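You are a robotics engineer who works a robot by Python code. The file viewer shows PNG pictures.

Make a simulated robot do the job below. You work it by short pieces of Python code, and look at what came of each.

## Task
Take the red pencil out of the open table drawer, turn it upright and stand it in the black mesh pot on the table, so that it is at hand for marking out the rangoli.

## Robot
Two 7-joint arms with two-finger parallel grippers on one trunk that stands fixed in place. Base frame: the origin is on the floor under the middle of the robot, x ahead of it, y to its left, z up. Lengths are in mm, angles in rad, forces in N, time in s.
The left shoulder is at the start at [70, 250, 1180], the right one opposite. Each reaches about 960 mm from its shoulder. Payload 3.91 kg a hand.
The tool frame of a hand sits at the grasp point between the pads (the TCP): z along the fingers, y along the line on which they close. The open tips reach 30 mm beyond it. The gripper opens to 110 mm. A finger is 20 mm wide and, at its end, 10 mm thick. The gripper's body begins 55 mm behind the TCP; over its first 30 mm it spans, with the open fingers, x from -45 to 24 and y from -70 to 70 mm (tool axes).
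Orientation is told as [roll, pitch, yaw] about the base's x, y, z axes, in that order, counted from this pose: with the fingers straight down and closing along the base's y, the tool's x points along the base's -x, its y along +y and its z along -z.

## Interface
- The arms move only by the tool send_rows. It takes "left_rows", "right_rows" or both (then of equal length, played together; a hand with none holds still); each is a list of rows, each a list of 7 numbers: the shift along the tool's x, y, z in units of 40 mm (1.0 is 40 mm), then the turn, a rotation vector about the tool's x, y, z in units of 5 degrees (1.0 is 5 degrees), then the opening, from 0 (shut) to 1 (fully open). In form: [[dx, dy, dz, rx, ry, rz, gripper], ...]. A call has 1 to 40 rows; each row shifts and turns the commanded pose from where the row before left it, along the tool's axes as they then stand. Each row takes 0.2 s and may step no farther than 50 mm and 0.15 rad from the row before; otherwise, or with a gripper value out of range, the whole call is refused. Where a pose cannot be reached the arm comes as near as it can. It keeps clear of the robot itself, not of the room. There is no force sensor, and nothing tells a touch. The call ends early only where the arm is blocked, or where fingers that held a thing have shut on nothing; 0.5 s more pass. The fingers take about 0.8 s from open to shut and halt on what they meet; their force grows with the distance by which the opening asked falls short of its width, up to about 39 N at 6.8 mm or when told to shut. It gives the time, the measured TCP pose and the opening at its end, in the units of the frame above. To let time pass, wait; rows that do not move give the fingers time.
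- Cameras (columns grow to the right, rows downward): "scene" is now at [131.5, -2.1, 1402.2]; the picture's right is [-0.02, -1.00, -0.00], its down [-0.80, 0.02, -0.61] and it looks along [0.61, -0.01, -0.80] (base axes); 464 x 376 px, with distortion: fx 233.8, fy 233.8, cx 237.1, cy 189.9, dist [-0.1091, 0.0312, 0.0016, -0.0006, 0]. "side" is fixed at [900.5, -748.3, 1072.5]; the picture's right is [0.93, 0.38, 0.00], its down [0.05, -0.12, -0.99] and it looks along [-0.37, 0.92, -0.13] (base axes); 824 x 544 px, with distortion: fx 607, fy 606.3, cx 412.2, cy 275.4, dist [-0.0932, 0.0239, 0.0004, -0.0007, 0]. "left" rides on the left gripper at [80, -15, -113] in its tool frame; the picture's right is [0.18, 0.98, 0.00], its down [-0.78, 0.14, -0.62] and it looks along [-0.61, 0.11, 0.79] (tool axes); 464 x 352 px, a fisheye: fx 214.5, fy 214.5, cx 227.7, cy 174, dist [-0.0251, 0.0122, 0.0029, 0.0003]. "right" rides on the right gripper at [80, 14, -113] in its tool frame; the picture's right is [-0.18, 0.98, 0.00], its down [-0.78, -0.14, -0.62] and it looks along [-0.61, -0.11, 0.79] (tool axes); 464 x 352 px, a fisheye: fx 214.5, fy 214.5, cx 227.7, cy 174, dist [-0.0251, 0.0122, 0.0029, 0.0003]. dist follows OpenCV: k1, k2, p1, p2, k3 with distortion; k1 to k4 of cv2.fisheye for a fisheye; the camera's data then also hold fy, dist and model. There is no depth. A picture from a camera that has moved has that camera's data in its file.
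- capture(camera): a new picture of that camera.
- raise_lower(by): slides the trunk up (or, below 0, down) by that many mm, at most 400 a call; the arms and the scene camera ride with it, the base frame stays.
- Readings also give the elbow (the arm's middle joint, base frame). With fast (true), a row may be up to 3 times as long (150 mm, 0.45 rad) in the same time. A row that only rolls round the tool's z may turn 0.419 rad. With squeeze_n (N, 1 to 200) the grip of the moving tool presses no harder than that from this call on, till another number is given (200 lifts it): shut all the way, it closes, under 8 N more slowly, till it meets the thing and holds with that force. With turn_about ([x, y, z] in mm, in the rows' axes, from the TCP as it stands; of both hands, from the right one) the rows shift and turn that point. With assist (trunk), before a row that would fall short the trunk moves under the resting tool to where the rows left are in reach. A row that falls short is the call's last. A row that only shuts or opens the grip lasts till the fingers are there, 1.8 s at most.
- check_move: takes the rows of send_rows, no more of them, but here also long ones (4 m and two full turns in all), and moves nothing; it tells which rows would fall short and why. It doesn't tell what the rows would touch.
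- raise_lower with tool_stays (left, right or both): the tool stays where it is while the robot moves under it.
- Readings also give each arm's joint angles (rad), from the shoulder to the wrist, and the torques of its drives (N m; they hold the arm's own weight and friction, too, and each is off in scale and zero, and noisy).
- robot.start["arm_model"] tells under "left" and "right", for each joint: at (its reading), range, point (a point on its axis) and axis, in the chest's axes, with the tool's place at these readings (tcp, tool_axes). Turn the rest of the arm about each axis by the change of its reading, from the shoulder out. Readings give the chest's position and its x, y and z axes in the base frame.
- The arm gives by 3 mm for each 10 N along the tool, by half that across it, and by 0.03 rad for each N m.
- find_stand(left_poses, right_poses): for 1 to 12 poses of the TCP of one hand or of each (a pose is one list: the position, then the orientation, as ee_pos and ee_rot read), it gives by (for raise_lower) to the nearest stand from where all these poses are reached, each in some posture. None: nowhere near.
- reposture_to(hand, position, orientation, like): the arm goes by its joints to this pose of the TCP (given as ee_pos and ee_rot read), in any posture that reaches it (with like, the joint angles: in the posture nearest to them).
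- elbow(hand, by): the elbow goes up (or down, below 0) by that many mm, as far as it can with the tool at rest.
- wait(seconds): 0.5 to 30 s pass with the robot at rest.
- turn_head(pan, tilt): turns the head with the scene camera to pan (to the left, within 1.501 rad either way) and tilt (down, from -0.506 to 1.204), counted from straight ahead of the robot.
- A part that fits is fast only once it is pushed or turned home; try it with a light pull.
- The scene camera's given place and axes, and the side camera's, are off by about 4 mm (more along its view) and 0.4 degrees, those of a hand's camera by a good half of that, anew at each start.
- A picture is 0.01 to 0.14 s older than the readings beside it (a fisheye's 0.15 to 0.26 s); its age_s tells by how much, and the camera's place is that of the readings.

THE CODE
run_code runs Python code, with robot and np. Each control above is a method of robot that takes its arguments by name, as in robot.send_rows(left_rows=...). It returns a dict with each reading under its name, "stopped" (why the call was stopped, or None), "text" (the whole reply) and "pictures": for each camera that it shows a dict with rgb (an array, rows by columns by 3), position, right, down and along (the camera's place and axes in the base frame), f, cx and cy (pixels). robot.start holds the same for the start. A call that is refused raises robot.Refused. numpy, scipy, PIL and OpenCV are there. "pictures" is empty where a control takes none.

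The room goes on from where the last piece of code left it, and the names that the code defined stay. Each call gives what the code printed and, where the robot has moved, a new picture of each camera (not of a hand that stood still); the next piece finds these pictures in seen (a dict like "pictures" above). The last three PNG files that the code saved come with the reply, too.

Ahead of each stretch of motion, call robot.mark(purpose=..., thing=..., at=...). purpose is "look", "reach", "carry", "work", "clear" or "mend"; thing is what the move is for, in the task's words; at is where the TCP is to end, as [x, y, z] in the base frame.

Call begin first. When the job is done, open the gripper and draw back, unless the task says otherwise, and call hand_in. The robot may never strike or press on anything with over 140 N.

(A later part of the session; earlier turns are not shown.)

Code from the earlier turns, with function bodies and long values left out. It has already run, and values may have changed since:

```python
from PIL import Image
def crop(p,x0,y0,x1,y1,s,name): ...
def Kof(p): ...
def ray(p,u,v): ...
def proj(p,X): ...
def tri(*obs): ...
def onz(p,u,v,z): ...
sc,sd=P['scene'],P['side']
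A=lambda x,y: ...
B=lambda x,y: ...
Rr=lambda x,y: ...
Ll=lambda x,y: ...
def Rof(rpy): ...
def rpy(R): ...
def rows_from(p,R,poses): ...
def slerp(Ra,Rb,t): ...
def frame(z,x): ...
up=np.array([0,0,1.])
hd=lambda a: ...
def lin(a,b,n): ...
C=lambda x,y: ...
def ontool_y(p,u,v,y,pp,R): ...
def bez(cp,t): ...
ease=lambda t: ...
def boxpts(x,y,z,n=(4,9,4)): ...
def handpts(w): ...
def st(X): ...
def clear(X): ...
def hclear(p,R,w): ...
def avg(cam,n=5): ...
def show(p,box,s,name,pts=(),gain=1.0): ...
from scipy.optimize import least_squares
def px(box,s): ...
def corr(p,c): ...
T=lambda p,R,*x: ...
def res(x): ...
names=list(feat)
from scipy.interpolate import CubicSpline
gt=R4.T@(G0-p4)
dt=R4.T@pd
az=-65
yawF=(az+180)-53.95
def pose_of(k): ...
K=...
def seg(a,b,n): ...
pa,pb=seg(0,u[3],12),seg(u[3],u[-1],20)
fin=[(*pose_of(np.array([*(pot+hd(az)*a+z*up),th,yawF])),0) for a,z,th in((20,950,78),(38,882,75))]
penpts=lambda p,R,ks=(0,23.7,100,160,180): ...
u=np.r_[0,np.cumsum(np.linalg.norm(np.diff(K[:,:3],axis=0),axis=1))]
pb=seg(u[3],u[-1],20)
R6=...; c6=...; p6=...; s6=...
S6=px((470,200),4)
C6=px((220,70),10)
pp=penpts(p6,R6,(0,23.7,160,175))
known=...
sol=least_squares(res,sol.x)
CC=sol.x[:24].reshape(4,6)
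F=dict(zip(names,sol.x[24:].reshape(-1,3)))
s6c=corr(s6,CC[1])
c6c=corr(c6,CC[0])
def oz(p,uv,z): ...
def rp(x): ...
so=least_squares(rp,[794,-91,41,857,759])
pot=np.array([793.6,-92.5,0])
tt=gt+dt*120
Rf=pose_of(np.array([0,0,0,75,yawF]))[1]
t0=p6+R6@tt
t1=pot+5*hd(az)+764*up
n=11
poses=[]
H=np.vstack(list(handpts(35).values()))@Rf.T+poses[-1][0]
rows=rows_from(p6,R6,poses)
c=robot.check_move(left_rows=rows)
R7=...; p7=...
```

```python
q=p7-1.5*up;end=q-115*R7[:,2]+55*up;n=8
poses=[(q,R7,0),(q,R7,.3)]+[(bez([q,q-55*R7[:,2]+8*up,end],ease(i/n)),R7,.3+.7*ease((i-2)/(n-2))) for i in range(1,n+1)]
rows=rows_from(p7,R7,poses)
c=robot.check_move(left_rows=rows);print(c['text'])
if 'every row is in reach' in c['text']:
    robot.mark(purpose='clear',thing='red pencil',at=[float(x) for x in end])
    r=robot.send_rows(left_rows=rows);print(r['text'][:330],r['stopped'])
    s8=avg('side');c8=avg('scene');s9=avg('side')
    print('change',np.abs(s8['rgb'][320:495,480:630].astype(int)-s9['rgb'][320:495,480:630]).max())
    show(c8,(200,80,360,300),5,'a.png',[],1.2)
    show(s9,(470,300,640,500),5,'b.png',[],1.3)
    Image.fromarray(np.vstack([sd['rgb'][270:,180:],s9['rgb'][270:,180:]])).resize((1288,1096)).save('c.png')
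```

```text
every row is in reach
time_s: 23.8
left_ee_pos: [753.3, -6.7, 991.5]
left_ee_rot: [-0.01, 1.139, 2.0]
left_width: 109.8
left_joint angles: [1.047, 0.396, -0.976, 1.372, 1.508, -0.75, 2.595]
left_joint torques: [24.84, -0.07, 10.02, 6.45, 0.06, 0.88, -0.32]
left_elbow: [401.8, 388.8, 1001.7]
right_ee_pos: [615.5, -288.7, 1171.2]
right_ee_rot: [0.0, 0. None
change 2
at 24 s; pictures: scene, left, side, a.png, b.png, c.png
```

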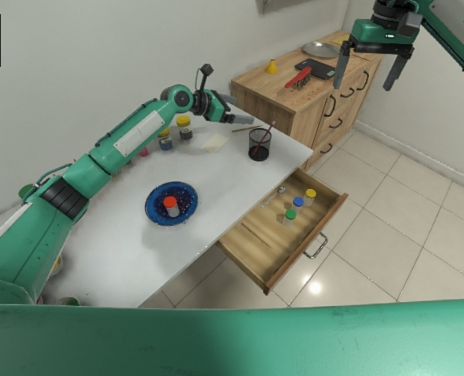

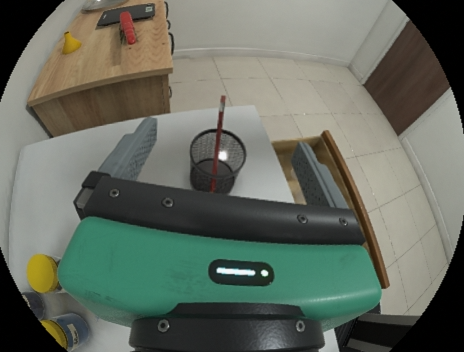

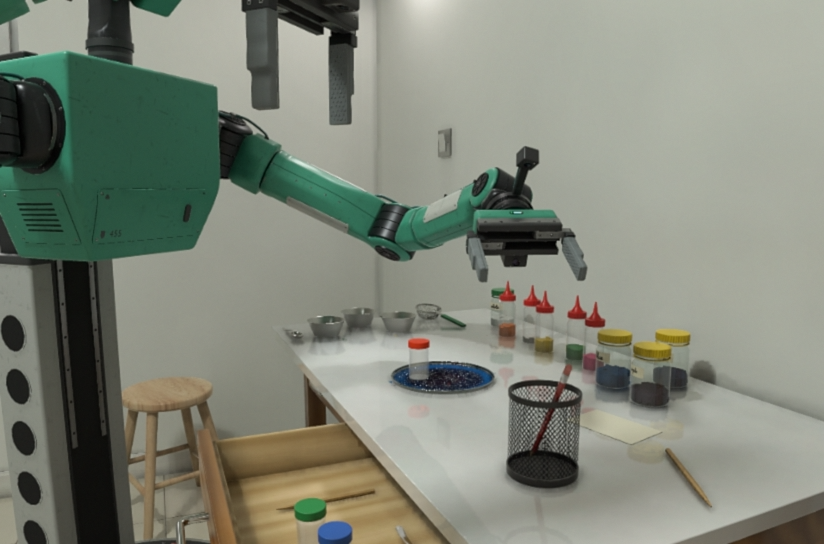

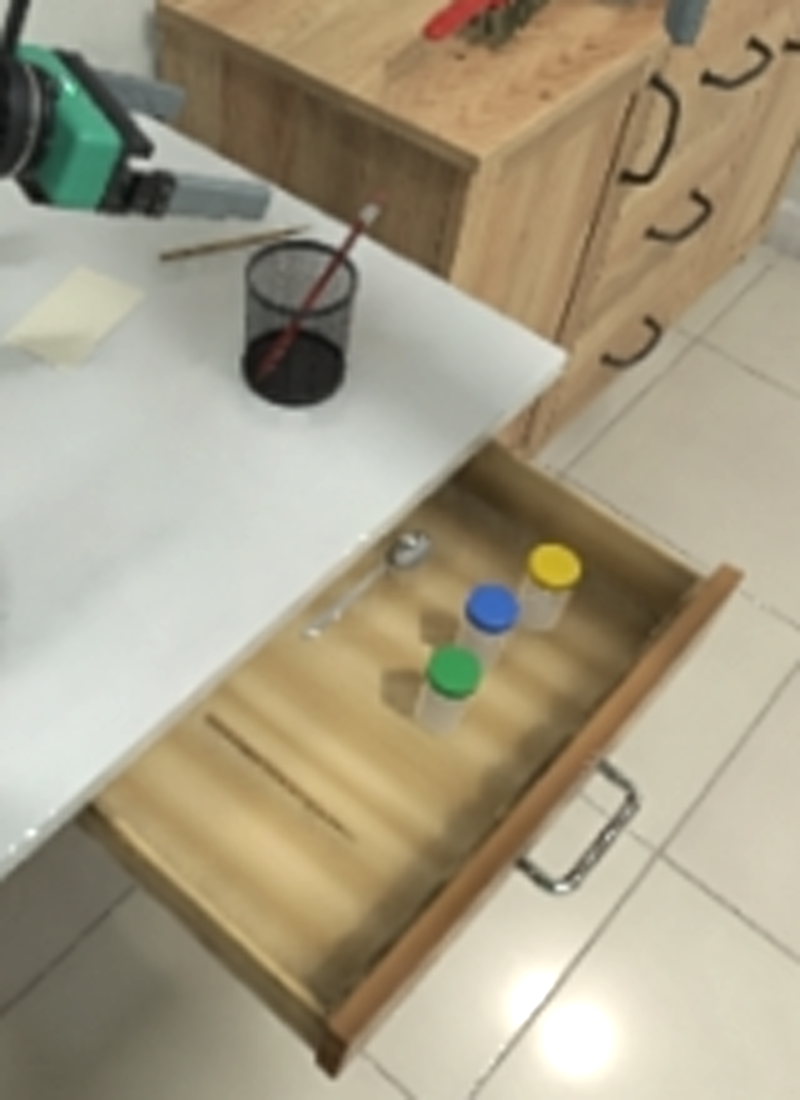

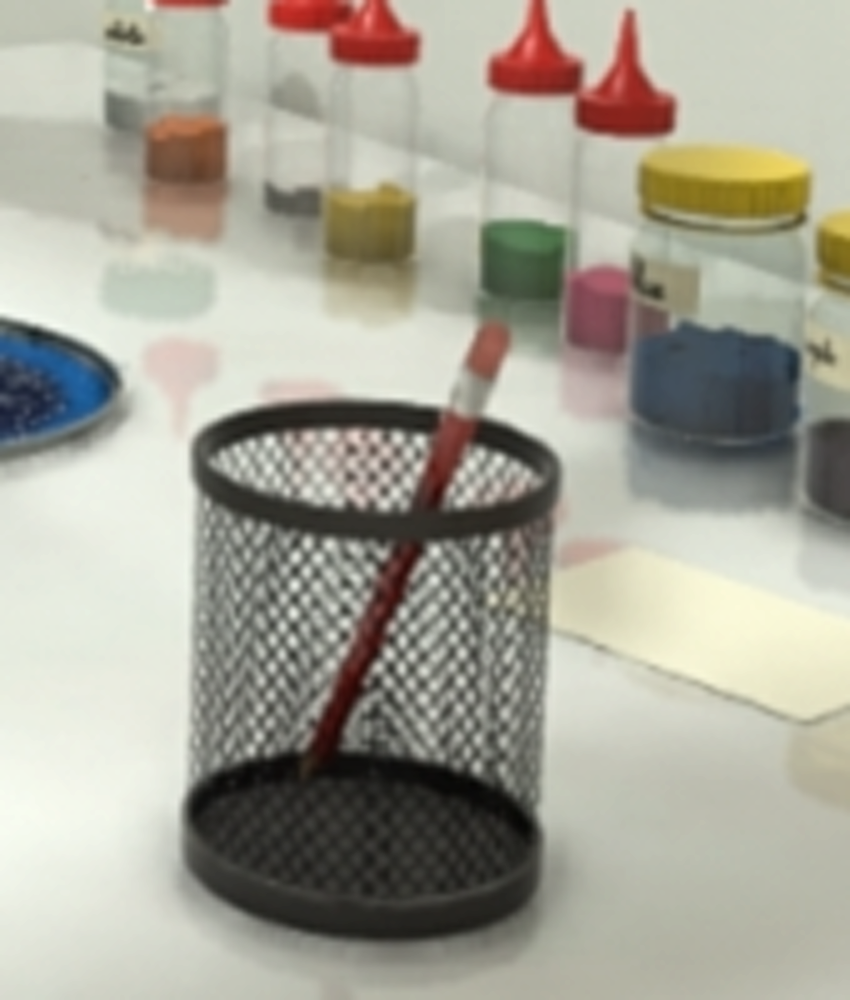

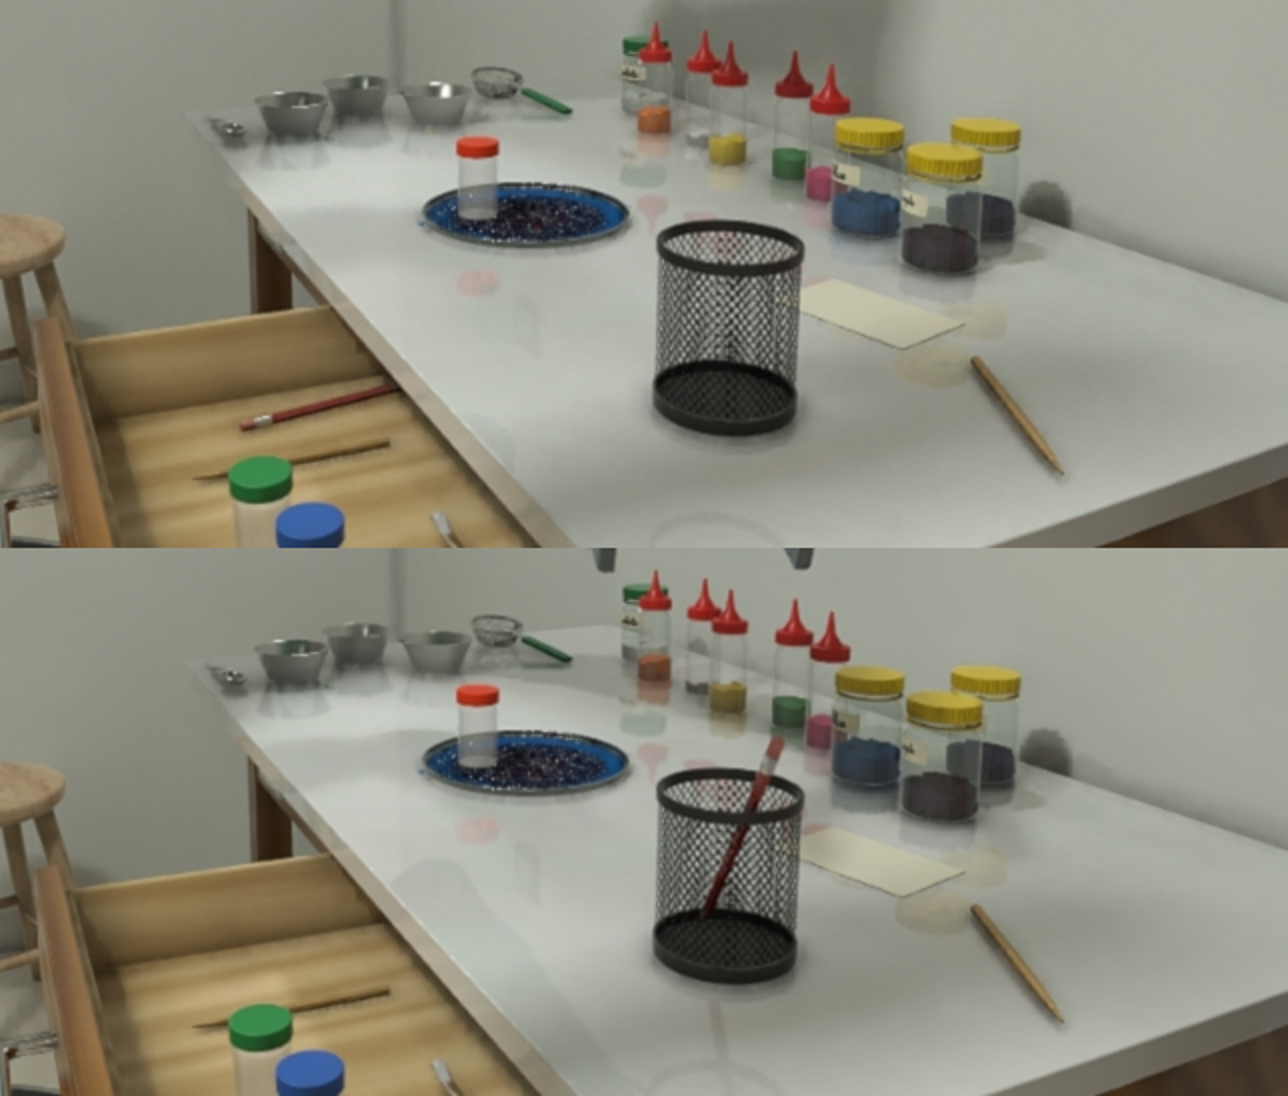

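```python
S9=px((470,300),5);C8=px((200,80),5);a=corr(s9,CC[1]);b=corr(c8,CC[0])
top=tri((a,*S9(471,395)),(b,*C8(370,213)));lo=tri((a,*S9(317,755)),(b,*C8(265,370)))
d=top[0]-lo[0];d/=np.linalg.norm(d);print(top,lo,'lean',np.degrees(np.arccos(d[2])),'point',lo[0]-15*d)
```

```text
(array([ 821.4, -142.7,  888.2]), [0.5, 0.5]) (array([779. , -69.9, 773.7]), [0.4, 0.4]) lean 36.34503584143401 point [774.526 -62.218 761.618]
at 24 s; pictures: none, as the robot has not moved
```

Request:
hand_in()

```text
Handed in.
```

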